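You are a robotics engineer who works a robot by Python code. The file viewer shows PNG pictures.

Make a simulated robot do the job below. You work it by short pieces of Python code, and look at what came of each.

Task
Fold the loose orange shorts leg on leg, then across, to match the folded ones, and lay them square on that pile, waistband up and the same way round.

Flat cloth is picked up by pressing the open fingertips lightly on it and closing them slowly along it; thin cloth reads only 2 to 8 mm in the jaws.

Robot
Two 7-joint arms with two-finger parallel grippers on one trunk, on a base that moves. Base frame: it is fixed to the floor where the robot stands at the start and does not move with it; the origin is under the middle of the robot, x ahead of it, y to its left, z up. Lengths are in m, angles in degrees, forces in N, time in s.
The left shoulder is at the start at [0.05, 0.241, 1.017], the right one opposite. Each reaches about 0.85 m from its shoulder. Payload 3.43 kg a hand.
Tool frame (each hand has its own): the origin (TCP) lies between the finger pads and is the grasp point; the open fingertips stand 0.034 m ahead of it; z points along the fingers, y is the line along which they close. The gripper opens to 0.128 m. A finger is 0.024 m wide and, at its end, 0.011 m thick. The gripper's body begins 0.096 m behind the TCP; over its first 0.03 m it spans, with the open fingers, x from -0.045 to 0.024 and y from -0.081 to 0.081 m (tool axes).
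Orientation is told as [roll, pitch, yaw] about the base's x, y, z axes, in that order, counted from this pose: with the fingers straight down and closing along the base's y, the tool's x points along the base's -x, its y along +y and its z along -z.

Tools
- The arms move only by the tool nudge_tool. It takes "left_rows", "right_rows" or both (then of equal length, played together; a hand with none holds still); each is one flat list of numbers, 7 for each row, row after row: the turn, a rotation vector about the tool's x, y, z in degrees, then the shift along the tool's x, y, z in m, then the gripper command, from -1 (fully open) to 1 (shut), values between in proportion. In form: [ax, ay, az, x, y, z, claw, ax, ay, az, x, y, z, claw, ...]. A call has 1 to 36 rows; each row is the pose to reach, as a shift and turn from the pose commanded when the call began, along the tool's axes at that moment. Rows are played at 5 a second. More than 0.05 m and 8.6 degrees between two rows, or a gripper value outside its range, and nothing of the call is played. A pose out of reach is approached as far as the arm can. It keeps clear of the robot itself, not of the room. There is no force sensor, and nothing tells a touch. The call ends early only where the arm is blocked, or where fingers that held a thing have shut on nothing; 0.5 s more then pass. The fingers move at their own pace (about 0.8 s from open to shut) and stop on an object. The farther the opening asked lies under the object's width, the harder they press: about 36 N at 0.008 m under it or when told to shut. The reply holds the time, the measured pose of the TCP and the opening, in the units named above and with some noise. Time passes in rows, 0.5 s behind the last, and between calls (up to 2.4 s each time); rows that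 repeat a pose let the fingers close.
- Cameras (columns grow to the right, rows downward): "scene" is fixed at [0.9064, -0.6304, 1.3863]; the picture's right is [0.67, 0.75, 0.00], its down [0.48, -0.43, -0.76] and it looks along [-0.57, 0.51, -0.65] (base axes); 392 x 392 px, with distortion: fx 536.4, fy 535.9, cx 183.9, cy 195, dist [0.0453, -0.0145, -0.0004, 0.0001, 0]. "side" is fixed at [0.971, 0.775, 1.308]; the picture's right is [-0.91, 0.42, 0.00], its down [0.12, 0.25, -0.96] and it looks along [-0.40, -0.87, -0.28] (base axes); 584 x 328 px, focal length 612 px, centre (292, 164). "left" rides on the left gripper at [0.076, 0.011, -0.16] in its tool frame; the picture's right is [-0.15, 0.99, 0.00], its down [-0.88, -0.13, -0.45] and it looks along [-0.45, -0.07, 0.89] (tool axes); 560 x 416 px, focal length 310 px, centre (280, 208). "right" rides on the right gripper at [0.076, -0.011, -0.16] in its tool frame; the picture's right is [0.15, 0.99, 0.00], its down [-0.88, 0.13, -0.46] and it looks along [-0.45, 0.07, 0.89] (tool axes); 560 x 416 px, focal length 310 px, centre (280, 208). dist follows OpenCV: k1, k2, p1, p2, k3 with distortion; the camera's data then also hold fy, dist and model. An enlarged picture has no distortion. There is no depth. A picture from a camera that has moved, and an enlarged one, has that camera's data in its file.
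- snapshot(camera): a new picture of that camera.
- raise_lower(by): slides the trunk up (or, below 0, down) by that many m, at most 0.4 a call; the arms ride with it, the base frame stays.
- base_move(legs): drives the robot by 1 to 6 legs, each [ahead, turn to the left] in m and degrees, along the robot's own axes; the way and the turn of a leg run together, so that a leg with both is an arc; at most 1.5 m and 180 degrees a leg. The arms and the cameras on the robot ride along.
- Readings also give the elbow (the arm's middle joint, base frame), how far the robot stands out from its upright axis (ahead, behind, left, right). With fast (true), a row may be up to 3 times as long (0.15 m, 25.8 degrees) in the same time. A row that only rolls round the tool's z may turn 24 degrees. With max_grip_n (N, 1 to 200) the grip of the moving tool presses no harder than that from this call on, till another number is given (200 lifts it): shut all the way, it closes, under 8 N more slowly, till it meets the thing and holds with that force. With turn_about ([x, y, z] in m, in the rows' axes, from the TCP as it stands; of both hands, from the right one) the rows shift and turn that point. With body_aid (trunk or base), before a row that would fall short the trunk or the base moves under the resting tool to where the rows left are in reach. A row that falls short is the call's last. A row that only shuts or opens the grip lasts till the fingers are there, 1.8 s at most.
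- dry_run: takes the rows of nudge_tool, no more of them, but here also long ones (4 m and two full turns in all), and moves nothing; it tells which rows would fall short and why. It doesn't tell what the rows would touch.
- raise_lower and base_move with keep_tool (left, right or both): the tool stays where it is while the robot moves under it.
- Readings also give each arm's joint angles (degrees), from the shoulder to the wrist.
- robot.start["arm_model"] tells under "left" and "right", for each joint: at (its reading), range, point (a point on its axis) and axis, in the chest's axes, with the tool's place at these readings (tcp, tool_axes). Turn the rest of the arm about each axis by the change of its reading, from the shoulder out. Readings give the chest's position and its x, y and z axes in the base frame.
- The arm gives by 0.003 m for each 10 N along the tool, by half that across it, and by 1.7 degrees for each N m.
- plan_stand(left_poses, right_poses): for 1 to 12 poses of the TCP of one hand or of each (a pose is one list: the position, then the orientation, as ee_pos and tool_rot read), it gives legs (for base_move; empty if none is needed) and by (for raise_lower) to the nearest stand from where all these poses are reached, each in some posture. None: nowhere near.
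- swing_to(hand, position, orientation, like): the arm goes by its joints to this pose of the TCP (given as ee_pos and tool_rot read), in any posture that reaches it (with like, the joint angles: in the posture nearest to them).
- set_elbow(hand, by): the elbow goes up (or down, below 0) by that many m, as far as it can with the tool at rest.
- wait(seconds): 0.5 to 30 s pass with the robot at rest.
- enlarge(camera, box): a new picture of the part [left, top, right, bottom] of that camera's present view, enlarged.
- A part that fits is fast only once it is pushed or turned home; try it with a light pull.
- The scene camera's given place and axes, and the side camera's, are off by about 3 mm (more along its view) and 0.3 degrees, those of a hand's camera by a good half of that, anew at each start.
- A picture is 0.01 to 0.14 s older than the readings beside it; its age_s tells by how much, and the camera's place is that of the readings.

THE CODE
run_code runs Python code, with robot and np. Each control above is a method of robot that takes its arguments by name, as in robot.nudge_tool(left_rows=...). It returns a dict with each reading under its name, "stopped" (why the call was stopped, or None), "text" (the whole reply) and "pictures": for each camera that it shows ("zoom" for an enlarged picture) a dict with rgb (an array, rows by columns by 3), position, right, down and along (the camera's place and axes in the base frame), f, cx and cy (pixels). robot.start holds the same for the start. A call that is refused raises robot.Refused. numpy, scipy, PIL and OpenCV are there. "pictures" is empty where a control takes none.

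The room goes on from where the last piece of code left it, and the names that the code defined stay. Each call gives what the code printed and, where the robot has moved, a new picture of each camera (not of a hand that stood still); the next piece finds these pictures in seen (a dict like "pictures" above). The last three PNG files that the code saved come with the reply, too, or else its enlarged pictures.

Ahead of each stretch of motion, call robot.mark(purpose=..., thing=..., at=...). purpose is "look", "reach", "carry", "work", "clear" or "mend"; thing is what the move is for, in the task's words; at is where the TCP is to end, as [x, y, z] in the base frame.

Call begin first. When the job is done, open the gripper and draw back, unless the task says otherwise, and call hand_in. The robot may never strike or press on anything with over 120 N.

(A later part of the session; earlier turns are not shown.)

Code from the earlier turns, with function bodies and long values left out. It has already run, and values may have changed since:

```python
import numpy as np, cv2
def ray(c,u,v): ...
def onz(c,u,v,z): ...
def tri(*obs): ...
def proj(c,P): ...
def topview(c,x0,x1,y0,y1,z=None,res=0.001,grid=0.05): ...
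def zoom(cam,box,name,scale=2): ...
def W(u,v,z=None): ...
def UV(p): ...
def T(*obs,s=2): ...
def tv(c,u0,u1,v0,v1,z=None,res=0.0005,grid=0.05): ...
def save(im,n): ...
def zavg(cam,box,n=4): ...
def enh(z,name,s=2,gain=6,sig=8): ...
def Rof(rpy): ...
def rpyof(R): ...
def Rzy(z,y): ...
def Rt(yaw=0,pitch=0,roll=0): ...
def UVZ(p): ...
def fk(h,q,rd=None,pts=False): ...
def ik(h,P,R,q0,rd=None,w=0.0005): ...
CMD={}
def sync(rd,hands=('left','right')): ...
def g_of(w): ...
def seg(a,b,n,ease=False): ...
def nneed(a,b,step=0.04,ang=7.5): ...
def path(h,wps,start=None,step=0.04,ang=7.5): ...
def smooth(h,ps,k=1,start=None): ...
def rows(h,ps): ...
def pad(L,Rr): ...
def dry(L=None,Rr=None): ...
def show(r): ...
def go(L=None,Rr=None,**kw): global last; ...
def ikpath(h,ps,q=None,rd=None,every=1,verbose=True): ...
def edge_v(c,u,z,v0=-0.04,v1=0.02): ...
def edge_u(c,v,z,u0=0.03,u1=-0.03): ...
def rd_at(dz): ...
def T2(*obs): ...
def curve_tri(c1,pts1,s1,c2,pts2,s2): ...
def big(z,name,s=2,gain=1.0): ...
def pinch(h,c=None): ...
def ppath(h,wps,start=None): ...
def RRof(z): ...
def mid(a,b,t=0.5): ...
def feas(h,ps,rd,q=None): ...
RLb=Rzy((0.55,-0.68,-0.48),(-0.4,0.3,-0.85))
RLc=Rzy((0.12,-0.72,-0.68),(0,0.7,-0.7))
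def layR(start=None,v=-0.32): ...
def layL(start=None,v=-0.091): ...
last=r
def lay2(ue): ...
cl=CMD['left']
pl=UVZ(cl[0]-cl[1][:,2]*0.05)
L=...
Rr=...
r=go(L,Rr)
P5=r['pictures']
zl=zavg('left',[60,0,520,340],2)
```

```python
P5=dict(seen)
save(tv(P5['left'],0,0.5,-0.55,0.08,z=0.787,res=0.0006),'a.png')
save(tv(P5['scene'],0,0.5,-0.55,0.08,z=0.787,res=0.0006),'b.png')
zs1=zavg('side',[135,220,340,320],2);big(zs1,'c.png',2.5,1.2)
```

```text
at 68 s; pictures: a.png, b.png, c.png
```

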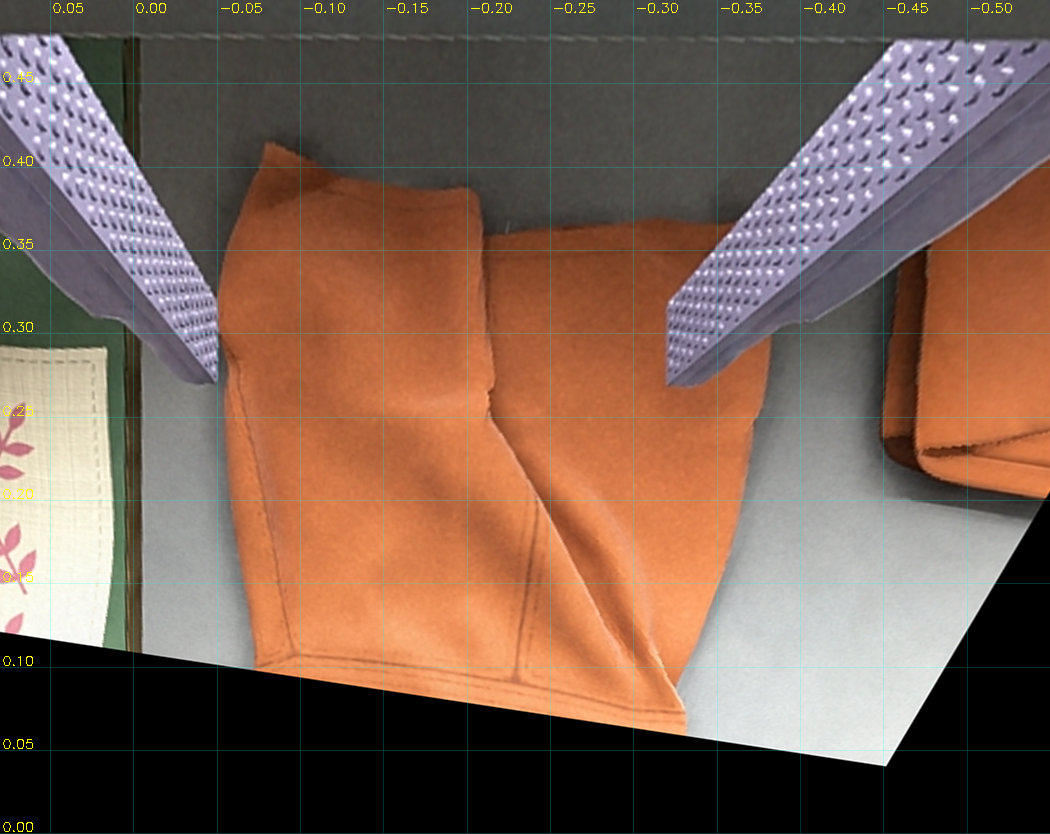

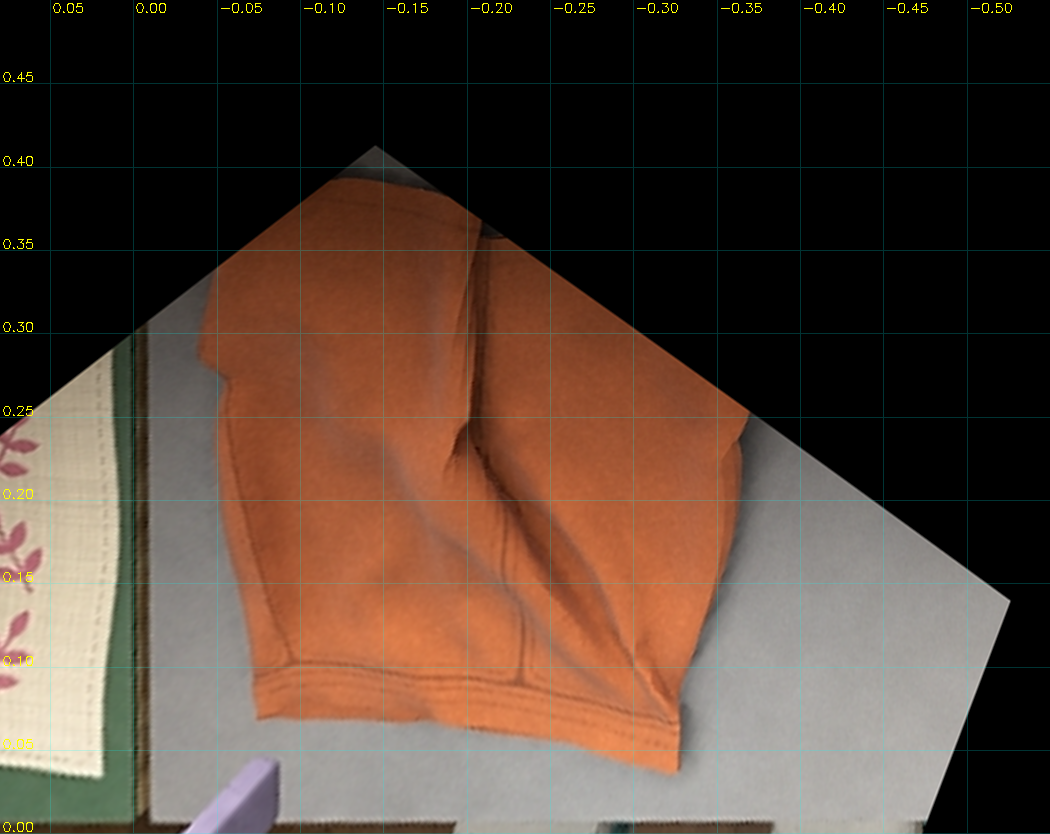

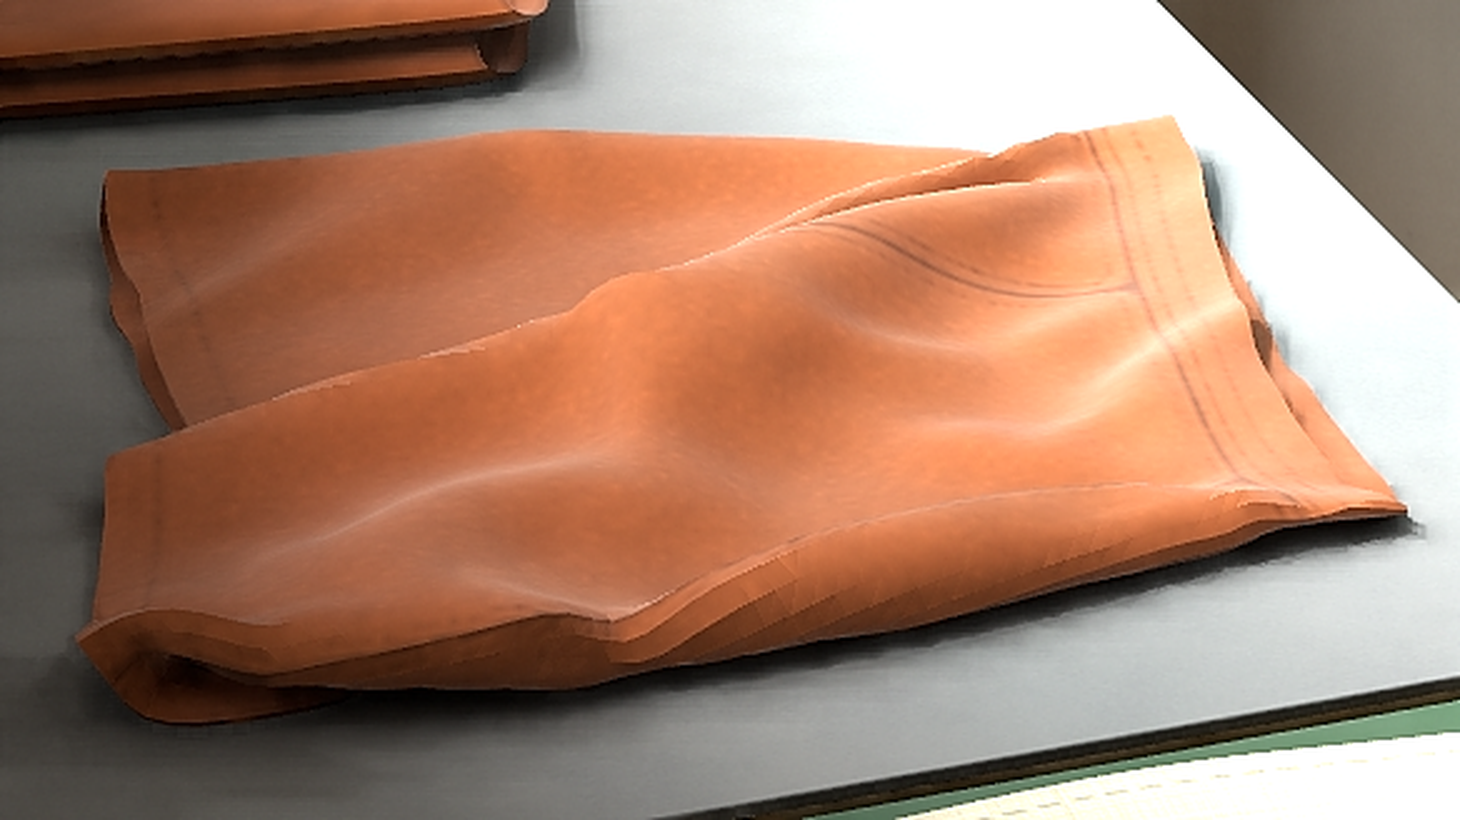

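```python
zs3=zavg('side',[138,275,238,320],3);big(zs3,'a.png',2.5,1.9)
zl3=zavg('left',[290,160,400,255],3);big(zl3,'b.png',2,1.5)
zr3=zavg('right',[420,70,560,220],3);big(zr3,'c.png',2,1.2)
```

```text
at 68 s; pictures: a.png, b.png, c.png
```

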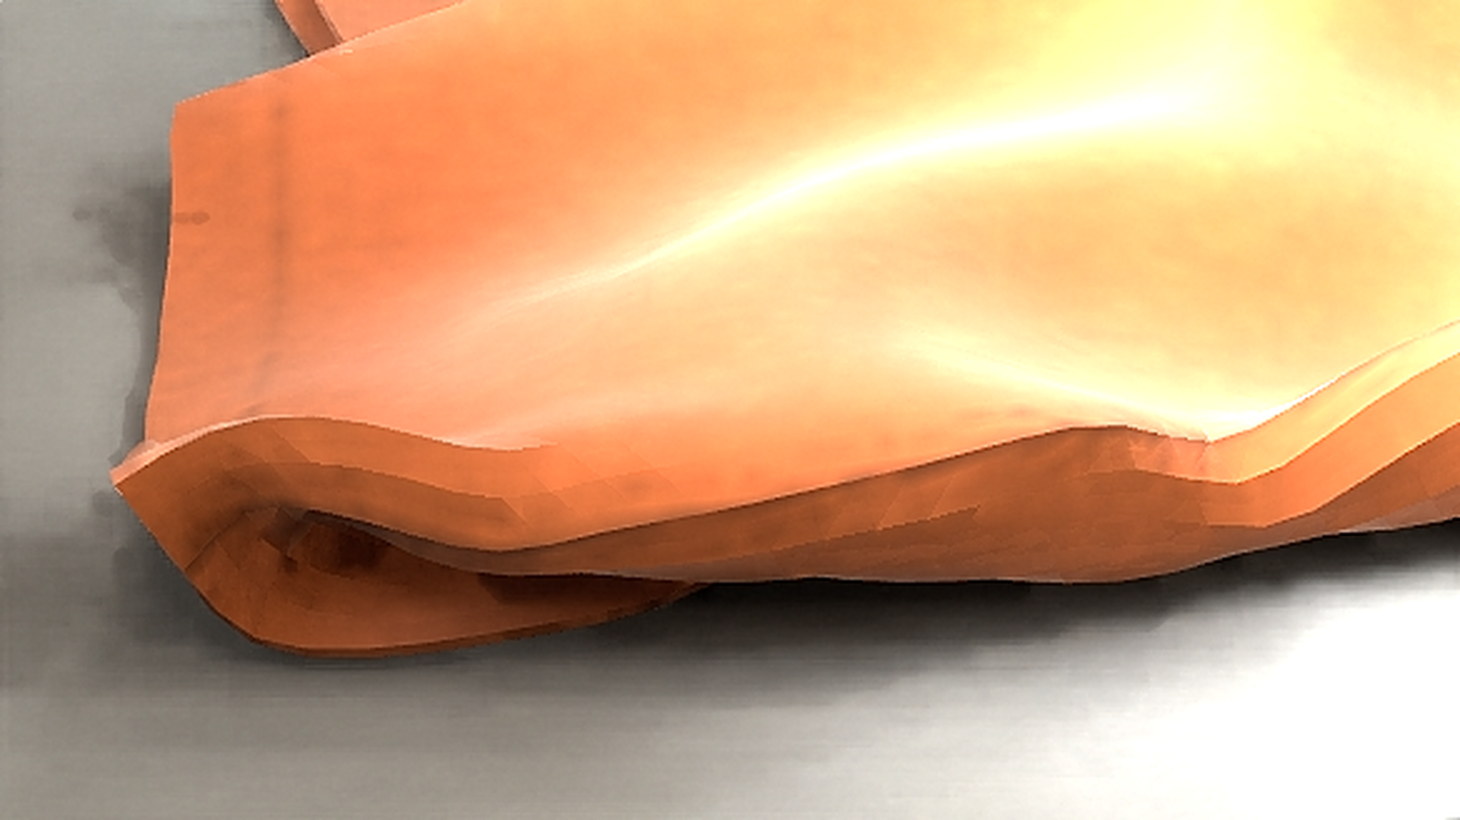

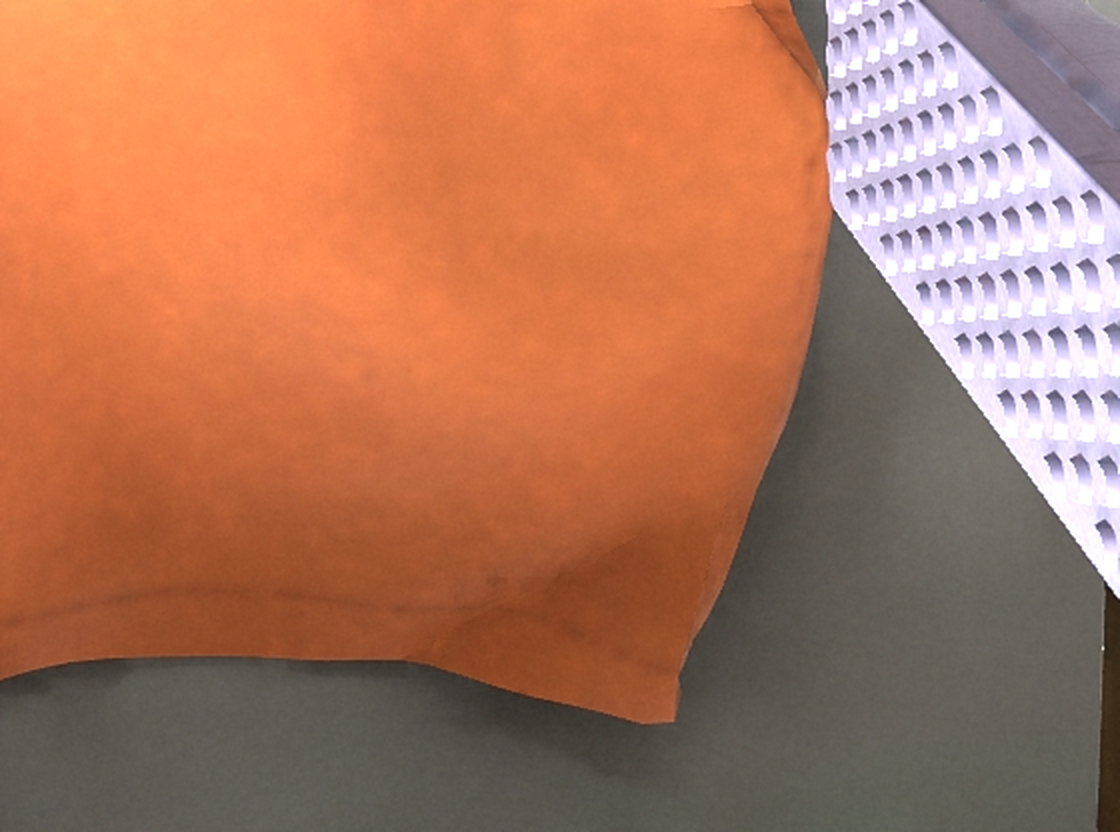

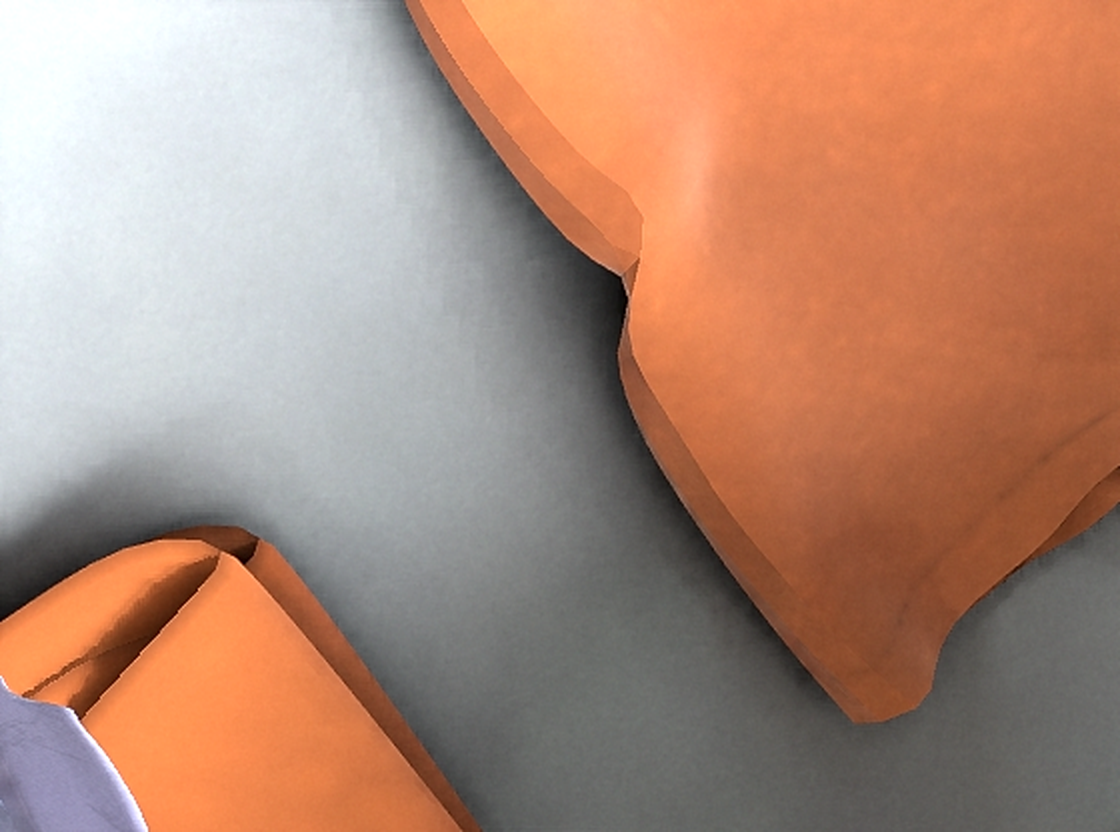

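```python
print('tip',T2((zs3,113,478,2.5),(zl3,672,720,2)))
print('ridge',T2((zs3,290,418,2.5),(zl3,690,600,2)))
print('hem dip',T2((zs3,148,440,2.5),(zl3,420,660,2)))
print('kink',T2((zs3,1205,440,2.5),(zl3,755,8,2)))
print('tuck on table',[UVZ(onz(zs3,u/2.5,v/2.5,0.782)) for u,v in [(255,640),(330,655),(520,640),(700,588)]])
zsw=zavg('scene',[195,200,295,270],3);big(zsw,'a.png',2.5,1.1)
print('waist corner',T2((zs1,1408,512,2.5),(P5['scene'],248,212,1)))
print('seam junction',T2((zs1,1232,478,2.5),(zl,662,35,2)))
qr=np.array(last['right_joint angles']);qn=qr.copy();qn[0]+=180;qn[1]=180-qr[1];qn[2]-=180
print(qn,fk('right',qn)[0],fk('right',qr)[0])
for p,R in [((0.11,-0.50,0.97),Rt(-45,-5)),((0.10,-0.3,0.93),Rt(-15)),((0.09,-0.093,0.86),Rt(0)),((0.09,-0.093,0.817),Rt(0)),((0.09,-0.05,0.84),Rt(0,0,15))]:
    qn,e,a=ik('right',W(*p),R,qn);print(p,np.round(qn),round(e,4),UVZ(fk('right',qn,None,True)[2][3]))
```

```text
tip (array([ 0.3995, -0.0821,  0.8071]), [0.0014, 0.0014])
ridge (array([ 0.3774, -0.0796,  0.8107]), [0.0014, 0.0014])
hem dip (array([ 0.3924, -0.1214,  0.7902]), [0.0012, 0.0012])
kink (array([ 0.2785, -0.0633,  0.8001]), [0.0019, 0.0019])
tuck on table [array([ 0.3838, -0.0837,  0.782 ]), array([ 0.376 , -0.0775,  0.782 ]), array([ 0.3549, -0.0739,  0.782 ]), array([ 0.3334, -0.0791,  0.782 ])]
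waist corner (array([ 0.0688, -0.0728,  0.7874]), [0.0017, 0.0017])
seam junction (array([ 0.108 , -0.0959,  0.7934]), [0.001, 0.001])
[ 142.5   70.3 -118.2  123.8  -56.6   96.5  -71.8] [ 0.4736 -0.5673  0.9707] [ 0.4736 -0.5673  0.9708]
(0.11, -0.5, 0.97) [ 141.   63. -116.  126.  -56.   93.  -76.] 0.0 [-0.0447 -0.7609  1.1726]
(0.1, -0.3, 0.93) [ 128.   23. -105.  121.  -58.   75.  -75.] 0.0 [ 0.0822 -0.592   1.2355]
(0.09, -0.093, 0.86) [ 117.  -17. -104.   87.  -62.   71.  -83.] 0.0 [ 0.1077 -0.3801  1.1839]
(0.09, -0.093, 0.817) [ 113.  -19. -108.   88.  -65.   67.  -82.] 0.0 [ 0.1126 -0.3714  1.1642]
(0.09, -0.05, 0.84) [ 113.  -15. -105.   92.  -70.   55.  -79.] 0.0 [ 0.1208 -0.3935  1.1663]
at 68 s; pictures: a.png
```

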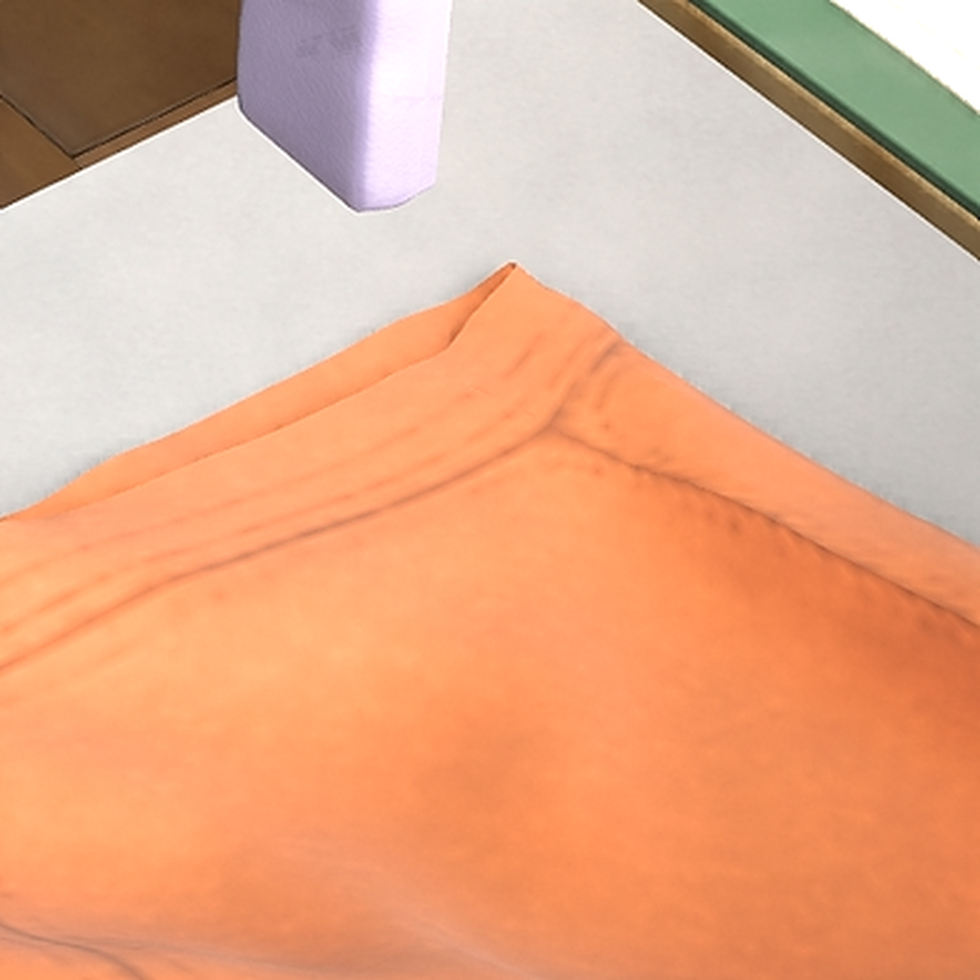

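```python
robot.mark(purpose='reach',thing='left hem corner of the shorts',at=list(W(0.382,-0.085,0.862)))
L=smooth('left',path('left',[((0.36,-0.09,0.90),Rt(-4),g_of(0.056)),((0.382,-0.085,0.862),Rt(-5),g_of(0.056),2)]))
r=go(L)
pr=W(0.095,-0.24,0.93);Rr_=Rt(-10)
qn,e,a=ik('right',pr,Rr_,[125,10,-104,112,-58,75,-77]);print(qn,e)
robot.mark(purpose='reach',thing='left waist corner of the shorts',at=list(pr))
try:
    r=robot.swing_to(hand='right',position=[float(x) for x in pr],orientation=[float(x) for x in rpyof(Rr_)],like=[float(x) for x in qn]);last=r;sync(r,('right',));show(r)
except robot.Refused as ex: print('refused',ex)
zl3=zavg('left',[190,100,390,260],2);big(zl3,'a.png',2,1.5)
```

```text
t 70.0 stopped None chest z 1.0579
left uvz [ 0.3818 -0.0851  0.8631] rot [0.0, 0.2, -11.1] w 0.0565 q [103.8, 19.9, -109.2, 60.6, 108.5, -84.4, 32.0] elb [0.1323 0.0795 1.123 ] err [-0.0002 -0.0001  0.0011]
right uvz [ 0.1094 -0.5299  0.9708] rot [0.2, 7.9, -61.4] w 0.0601 q [-37.5, 109.8, 61.8, 123.9, -56.7, 96.5, -71.6] elb [-0.0676 -0.7786  1.149 ] err [-0.0006  0.0002  0.0008]
[ 126.4967   11.2474 -101.7614  112.9269  -57.4262   74.1225  -76.181 ] 1.6280729146306708e-06
t 76.0 stopped None chest z 1.0564
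left uvz [ 0.3821 -0.0848  0.8632] rot [0.0, 0.1, -11.0] w 0.0565 q [104.1, 19.9, -109.2, 60.6, 108.6, -84.5, 32.1] elb [0.1323 0.0795 1.122 ] err [0.0001 0.0002 0.0012]
right uvz [ 0.0956 -0.2399  0.9295] rot [0.0, 0.1, -16.1] w 0.0601 q [128.0, 11.0, -103.0, 112.8, -56.1, 73.0, -77.2] elb [ 0.094 -0.531  1.242] err [0. 0. 0.]
at 76 s; pictures: scene, right, left, side, a.png
```

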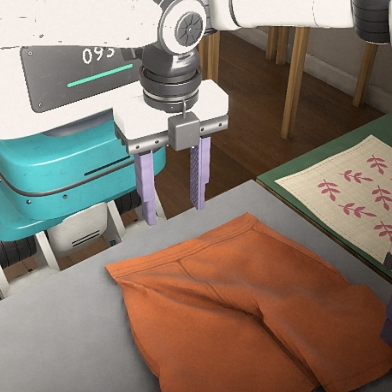

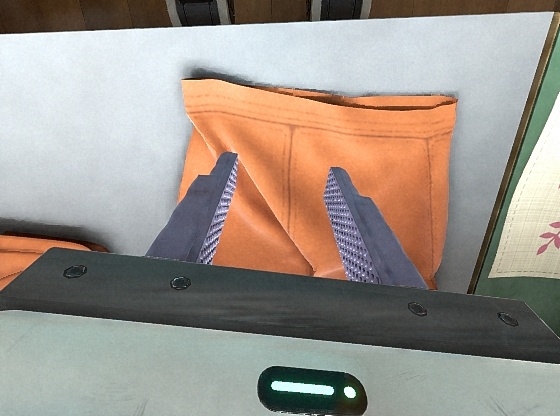

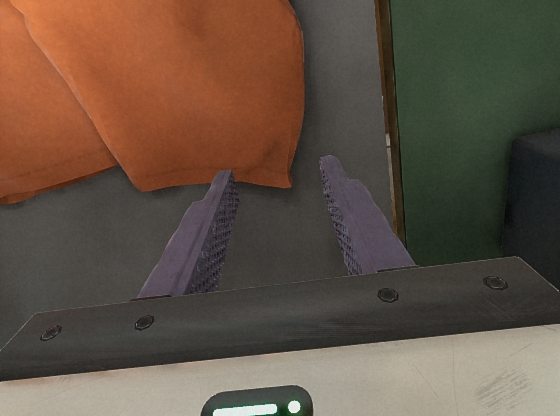

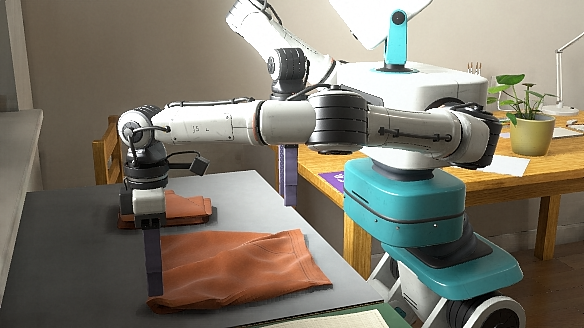

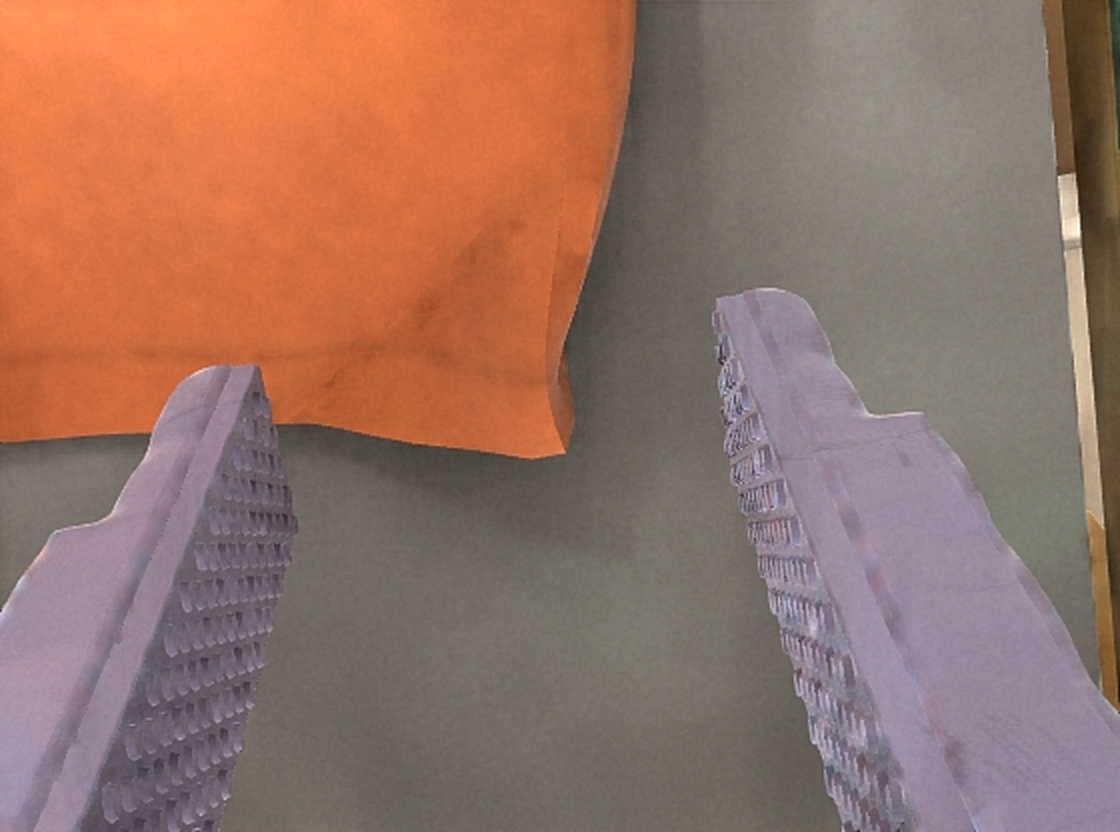

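```python
print(UVZ(onz(seen['right'],457,100,0.787)),UVZ(onz(seen['right'],428,139,0.793)),UVZ(onz(seen['right'],453,135,0.787)))
robot.mark(purpose='reach',thing='left side seam of the shorts, at waist and hem',at=list(W(0.091,-0.078,0.817)))
Rr=path('right',[((0.092,-0.11,0.875),Rt(-3),g_of(0.046),4),((0.091,-0.093,0.835),Rt(-2),None,2),((0.091,-0.093,0.8165),None,None,2),(None,None,None,1),((0.091,-0.078,0.8165),None,1.0,6),(None,None,None,1)])
L=path('left',[(None,None,None,4),((0.382,-0.083,0.835),None,None,2),((0.382,-0.083,0.821),None,None,2),(None,None,None,1),(None,None,1.0,6),(None,None,None,1)])
dry(L,Rr);r=go(L,Rr)
zl3=zavg('left',[200,110,360,230],1);big(zl3,'a.png',2,1.5)
zr3=zavg('right',[200,100,360,220],1);big(zr3,'b.png',2,1.0)
zsw=zavg('scene',[195,180,295,260],1);big(zsw,'c.png',2,1.0)
```

```text
[ 0.0658 -0.0739  0.787 ] [ 0.1001 -0.0969  0.793 ] [ 0.0985 -0.0704  0.787 ]
16 rows; every row is in reach
t 80.1 stopped None chest z 1.0573
left uvz [ 0.3824 -0.0826  0.8226] rot [0.1, 0.1, -11.5] w 0.0027 q [100.0, 20.3, -109.9, 61.3, 106.2, -80.7, 32.0] elb [0.1351 0.0818 1.102 ] err [0.0005 0.0003 0.0016]
right uvz [ 0.0908 -0.0789  0.8183] rot [-0.3, -0.1, -8.0] w 0.0045 q [93.0, -18.2, -92.9, 83.6, -86.8, 86.8, -75.9] elb [ 0.1346 -0.3748  1.071 ] err [-0.0003 -0.0009  0.0018]
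at 80 s; pictures: scene, right, left, side, a.png, b.png, c.png
```

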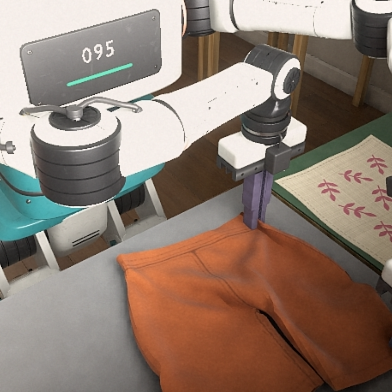

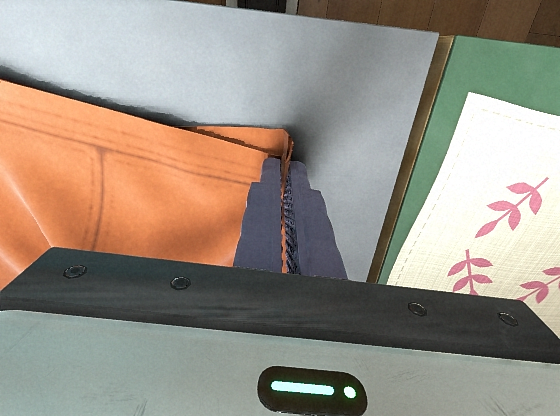

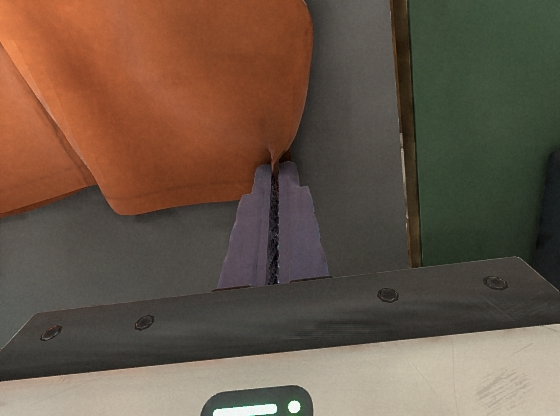

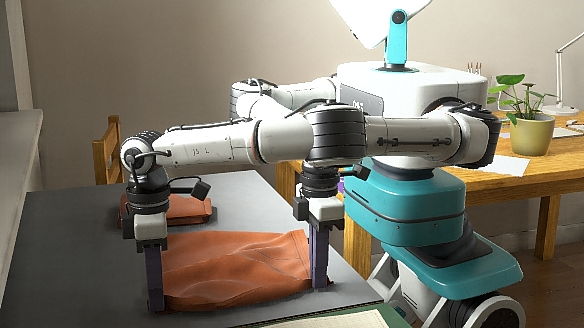

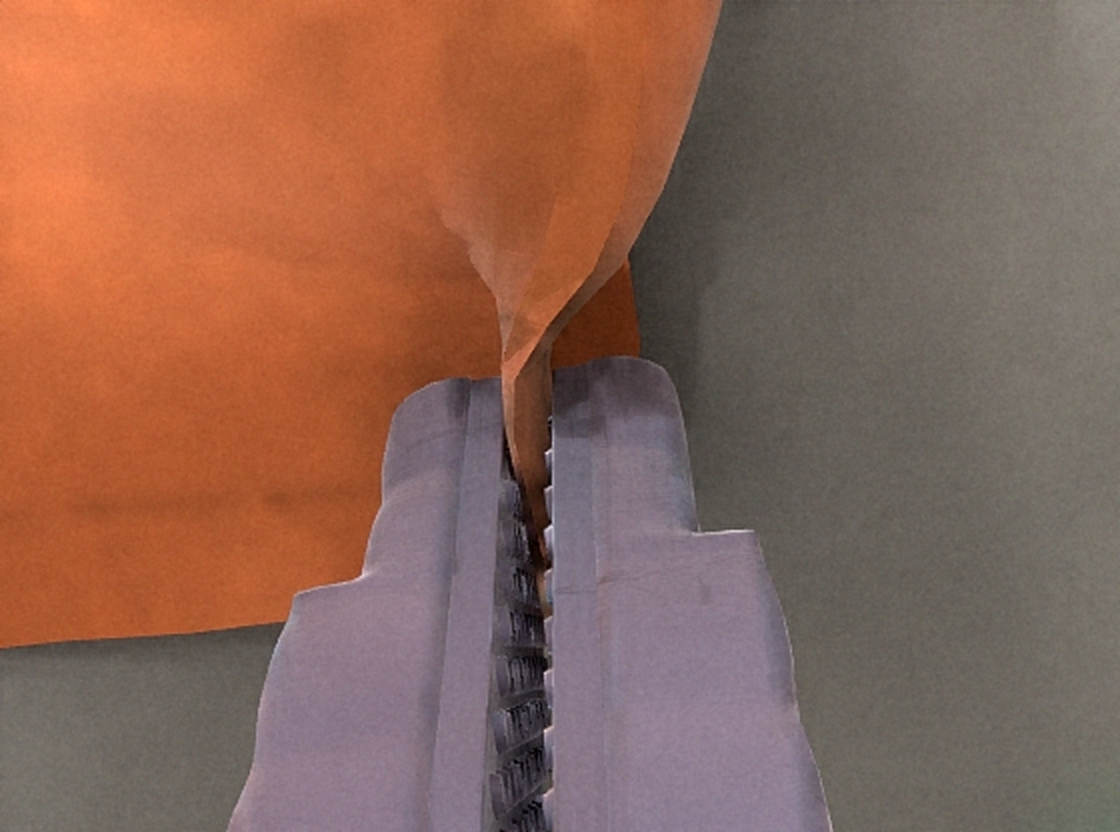

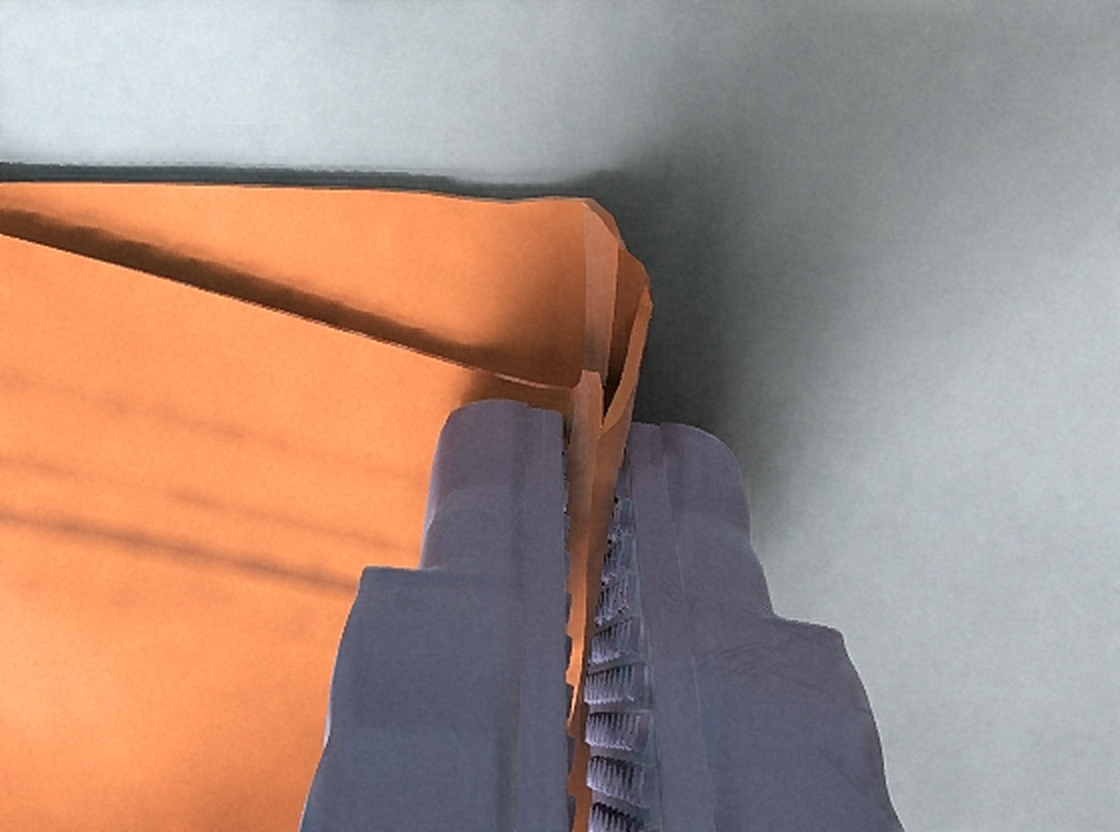

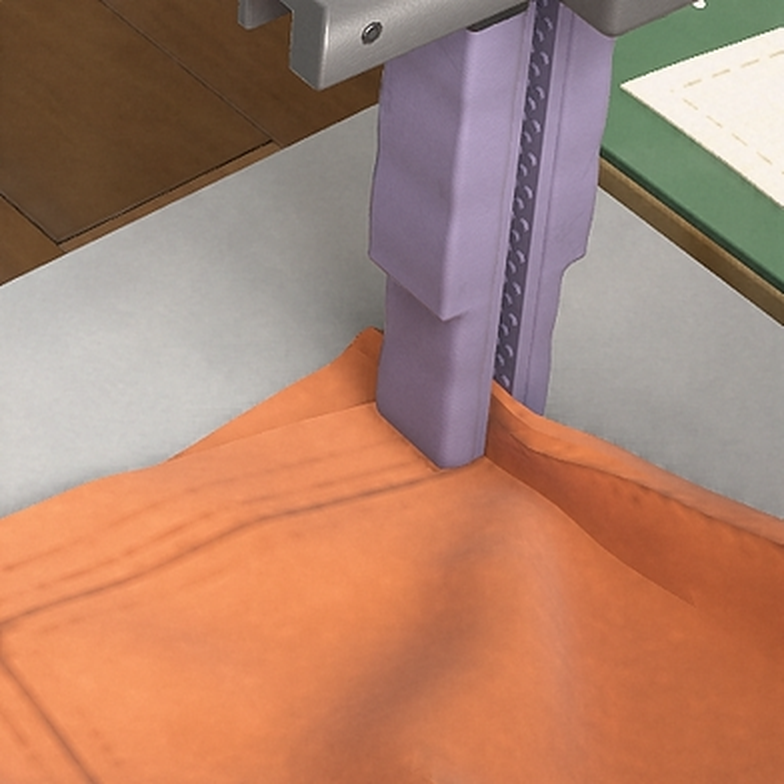

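```python
OFF={'left':np.array([0,0,0.034]),'right':np.array([0,0,0.034])}
robot.mark(purpose='work',thing='loose orange shorts: draw the left leg out straight',at=list(W(0.378,-0.03,0.905)))
L=ppath('left',[((0.382,-0.065,0.825),Rt(-3,0,-6),1,2),((0.380,-0.04,0.87),Rt(2,0,-20),1,4)])
Rr=ppath('right',[((0.090,-0.075,0.805),Rt(-1),1,2),((0.088,-0.073,0.835),Rt(0),1,4)])
dry(L,Rr);r=go(L,Rr)
zs3=zavg('side',[120,215,350,328],1);big(zs3,'a.png',2.5,1.3)
```

```text
6 rows; right hand would fall short: row 1, 2, 3, 4, 5, 6 (row 1: the arm would meet the robot's body; short by 0.011 m and 1.0 degrees; no clear posture reaches the last pose from here; it does with the tool turned by [12.0, 9.0, 0.0] degrees about the base axes; with body_aid the robot looks for a place from which the rows are in reach)
t 80.8 stopped None chest z 1.0573
left uvz [ 0.3818 -0.0726  0.8413] rot [-2.9, -0.2, -10.1] w 0.0027 q [101.2, 23.7, -107.9, 62.6, 107.7, -81.4, 31.5] elb [0.1282 0.0992 1.108 ] err [-0.0025 -0.0442 -0.0606]
right uvz [ 0.0907 -0.0786  0.8183] rot [-0.1, -0.1, -8.0] w 0.0045 q [93.0, -18.2, -92.9, 83.6, -86.8, 86.7, -75.9] elb [ 0.1346 -0.3748  1.071 ] err [ 0.0021 -0.0059 -0.0507]
at 81 s; pictures: scene, left, side, a.png
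```

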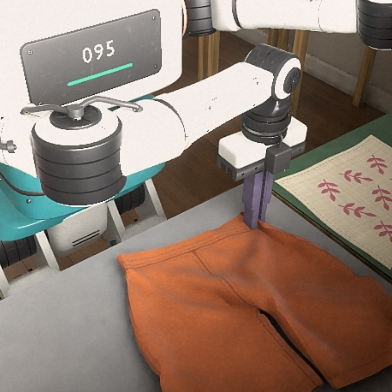

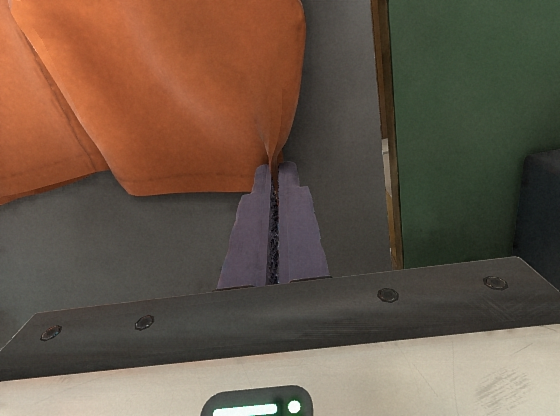

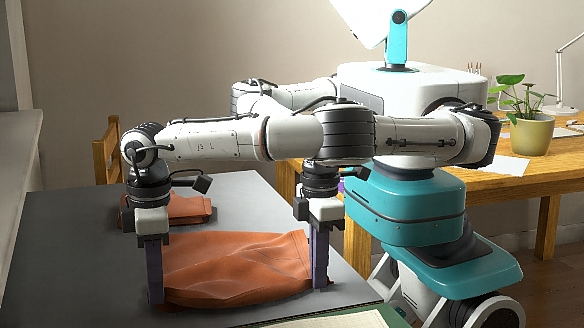

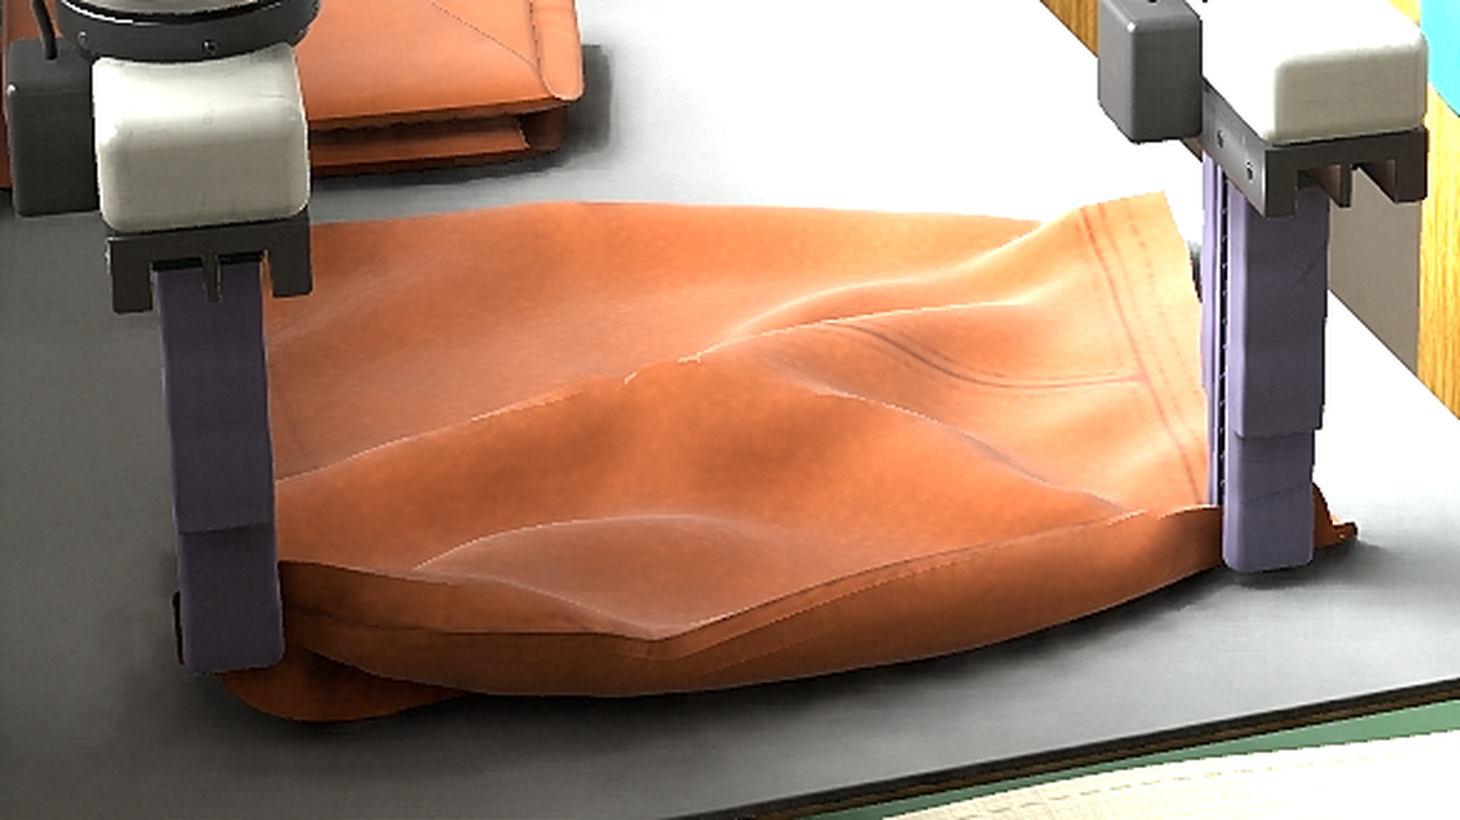

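```python
print(last['text'][:400])
sync(last)
def dry(L=None,Rr=None):
    L,Rr=pad(L,Rr);kw={}
    n=len(L or Rr);idx=sorted(set(np.linspace(0,n-1,min(n,36)).round().astype(int)))
    if L:kw['left_rows']=rows('left',[L[i] for i in idx])
    if Rr:kw['right_rows']=rows('right',[Rr[i] for i in idx])
    t=robot.dry_run(**kw)['text'];print(n,'rows;',t);return 'every row is in reach' in t
_go=go
def go(L=None,Rr=None,**kw):
    if not dry(L,Rr): print('NOT MOVED');return None
    r=_go(L,Rr,**kw)
    for h in ('left','right'):
        if np.linalg.norm(np.array(r[h+'_ee_pos'])-CMD[h][0])>0.012: print('RESYNC',h,r['text'][:300]);sync(r,(h,))
    return r
L=ppath('left',[((0.381,-0.06,0.835),Rt(-2,0,-9),1,2),((0.380,-0.04,0.87),Rt(2,0,-20),1,3)])
Rr=ppath('right',[((0.091,-0.078,0.80),Rt(-1,0,9),1,2),((0.090,-0.074,0.835),Rt(0,0,15),1,3)])
r=go(L,Rr)
zs3=zavg('side',[120,215,350,328],1);big(zs3,'a.png',2.5,1.3)
```

```text
t: 80.8
left_ee_pos: [0.7929, -0.1418, 0.8413]
left_tool_rot: [-2.9, -0.2, -10.1]
left_grip_width: 0.0027
left_joint angles: [101.2, 23.7, -107.9, 62.6, 107.7, -81.4, 31.5]
left_elbow: [0.559, 0.056, 1.108]
right_ee_pos: [0.5028, -0.1168, 0.8183]
right_tool_rot: [-0.1, -0.1, -8.0]
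right_grip_width: 0.0045
right_joint angles: [93.0, -18.2, -92.9, 83.6, -86.8, 86.7, -75.9]
right_elbow: [0.515, -0.41
5 rows; every row is in reach
t 82.4 stopped None chest z 1.057
left uvz [ 0.38   -0.0278  0.902 ] rot [-20.1, 0.0, -4.2] w 0.0027 q [103.0, 36.4, -101.5, 62.4, 119.0, -82.7, 25.4] elb [0.0965 0.1602 1.112 ] err [0.0005 0.0006 0.0001]
right uvz [ 0.0901 -0.0827  0.8668] rot [14.8, 0.1, -6.3] w 0.0044 q [93.7, -6.2, -86.1, 98.7, -89.8, 78.6, -73.8] elb [ 0.1522 -0.4363  1.078 ] err [ 0.0001  0.0001 -0.001 ]
at 83 s; pictures: scene, right, left, side, a.png
```

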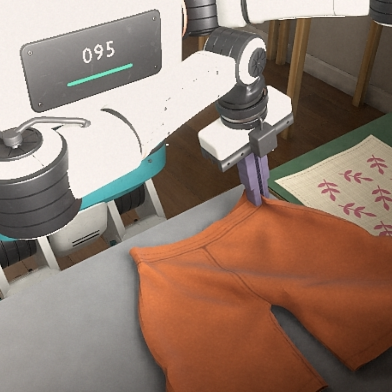

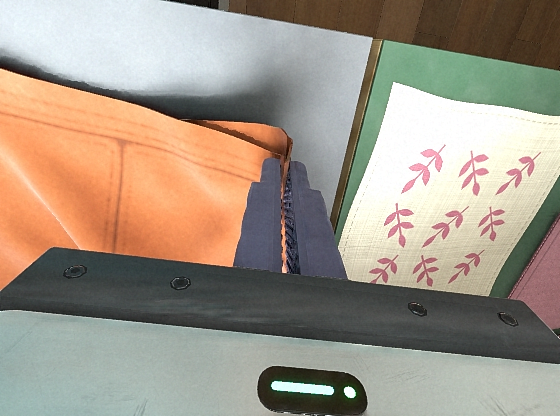

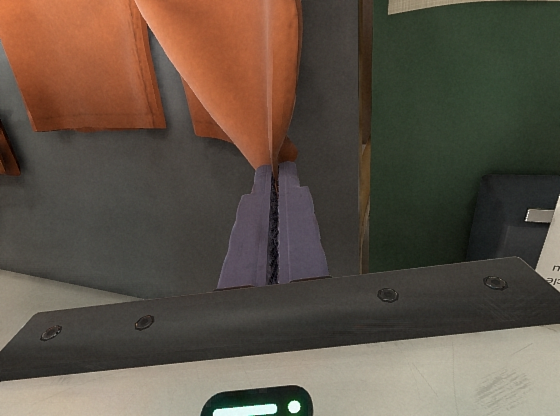

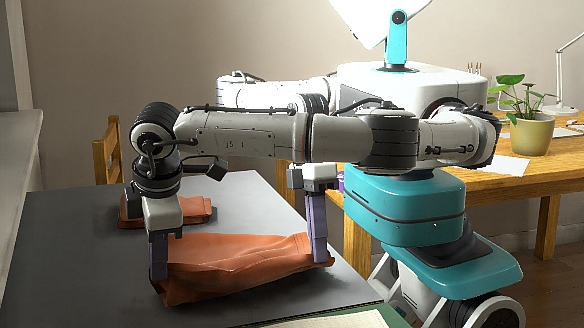

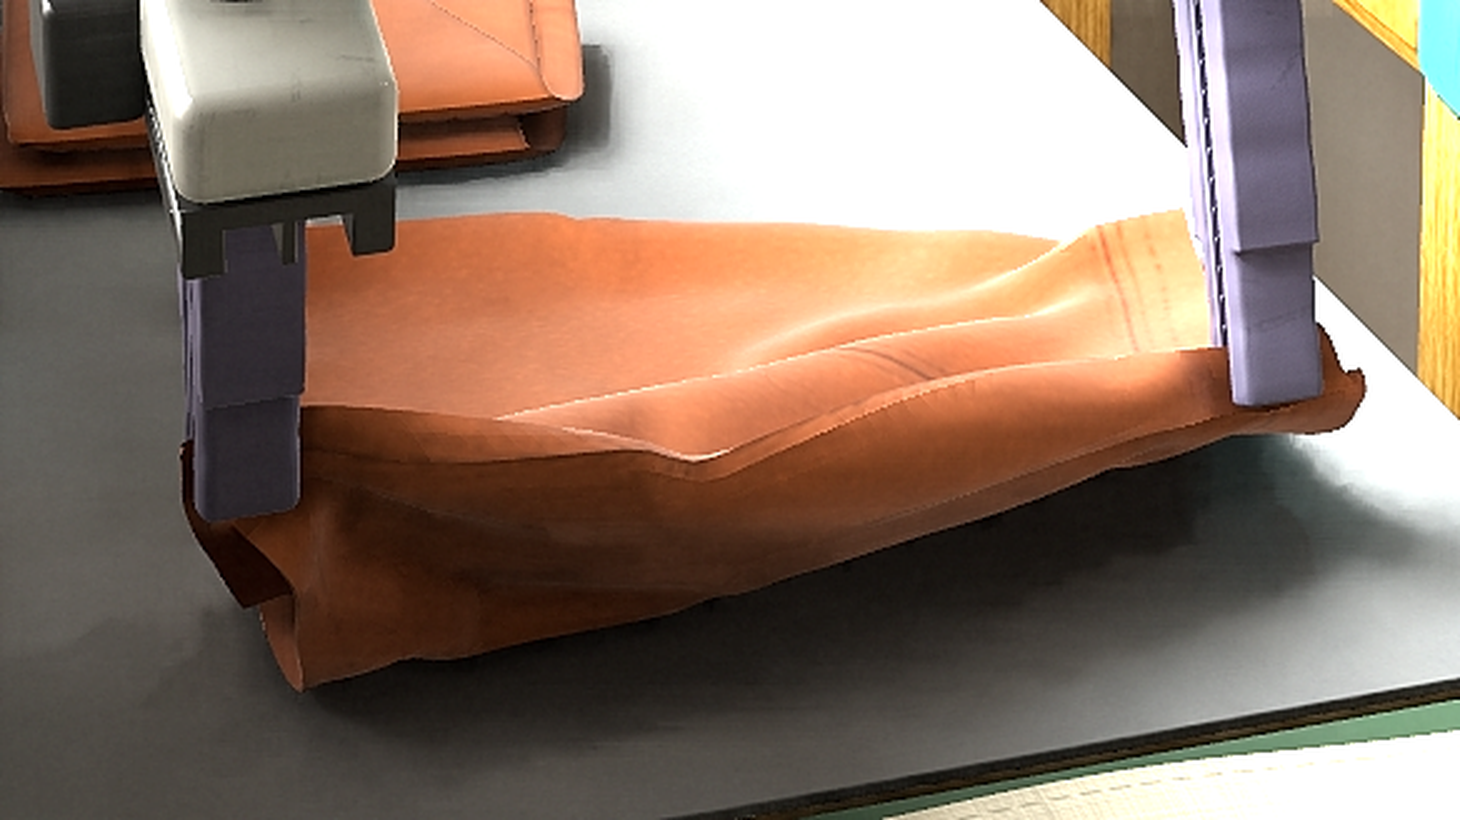

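```python
P6=dict(seen)
save(tv(P6['left'],0,0.5,-0.55,0.08,z=0.786,res=0.0006),'a.png')
save(tv(P6['scene'],0,0.5,-0.55,0.08,z=0.788,res=0.0006),'b.png')
zs2=zavg('scene',[115,180,392,392],2);big(zs2,'c.png',3,1.1)
```

```text
at 83 s; pictures: a.png, b.png, c.png
```

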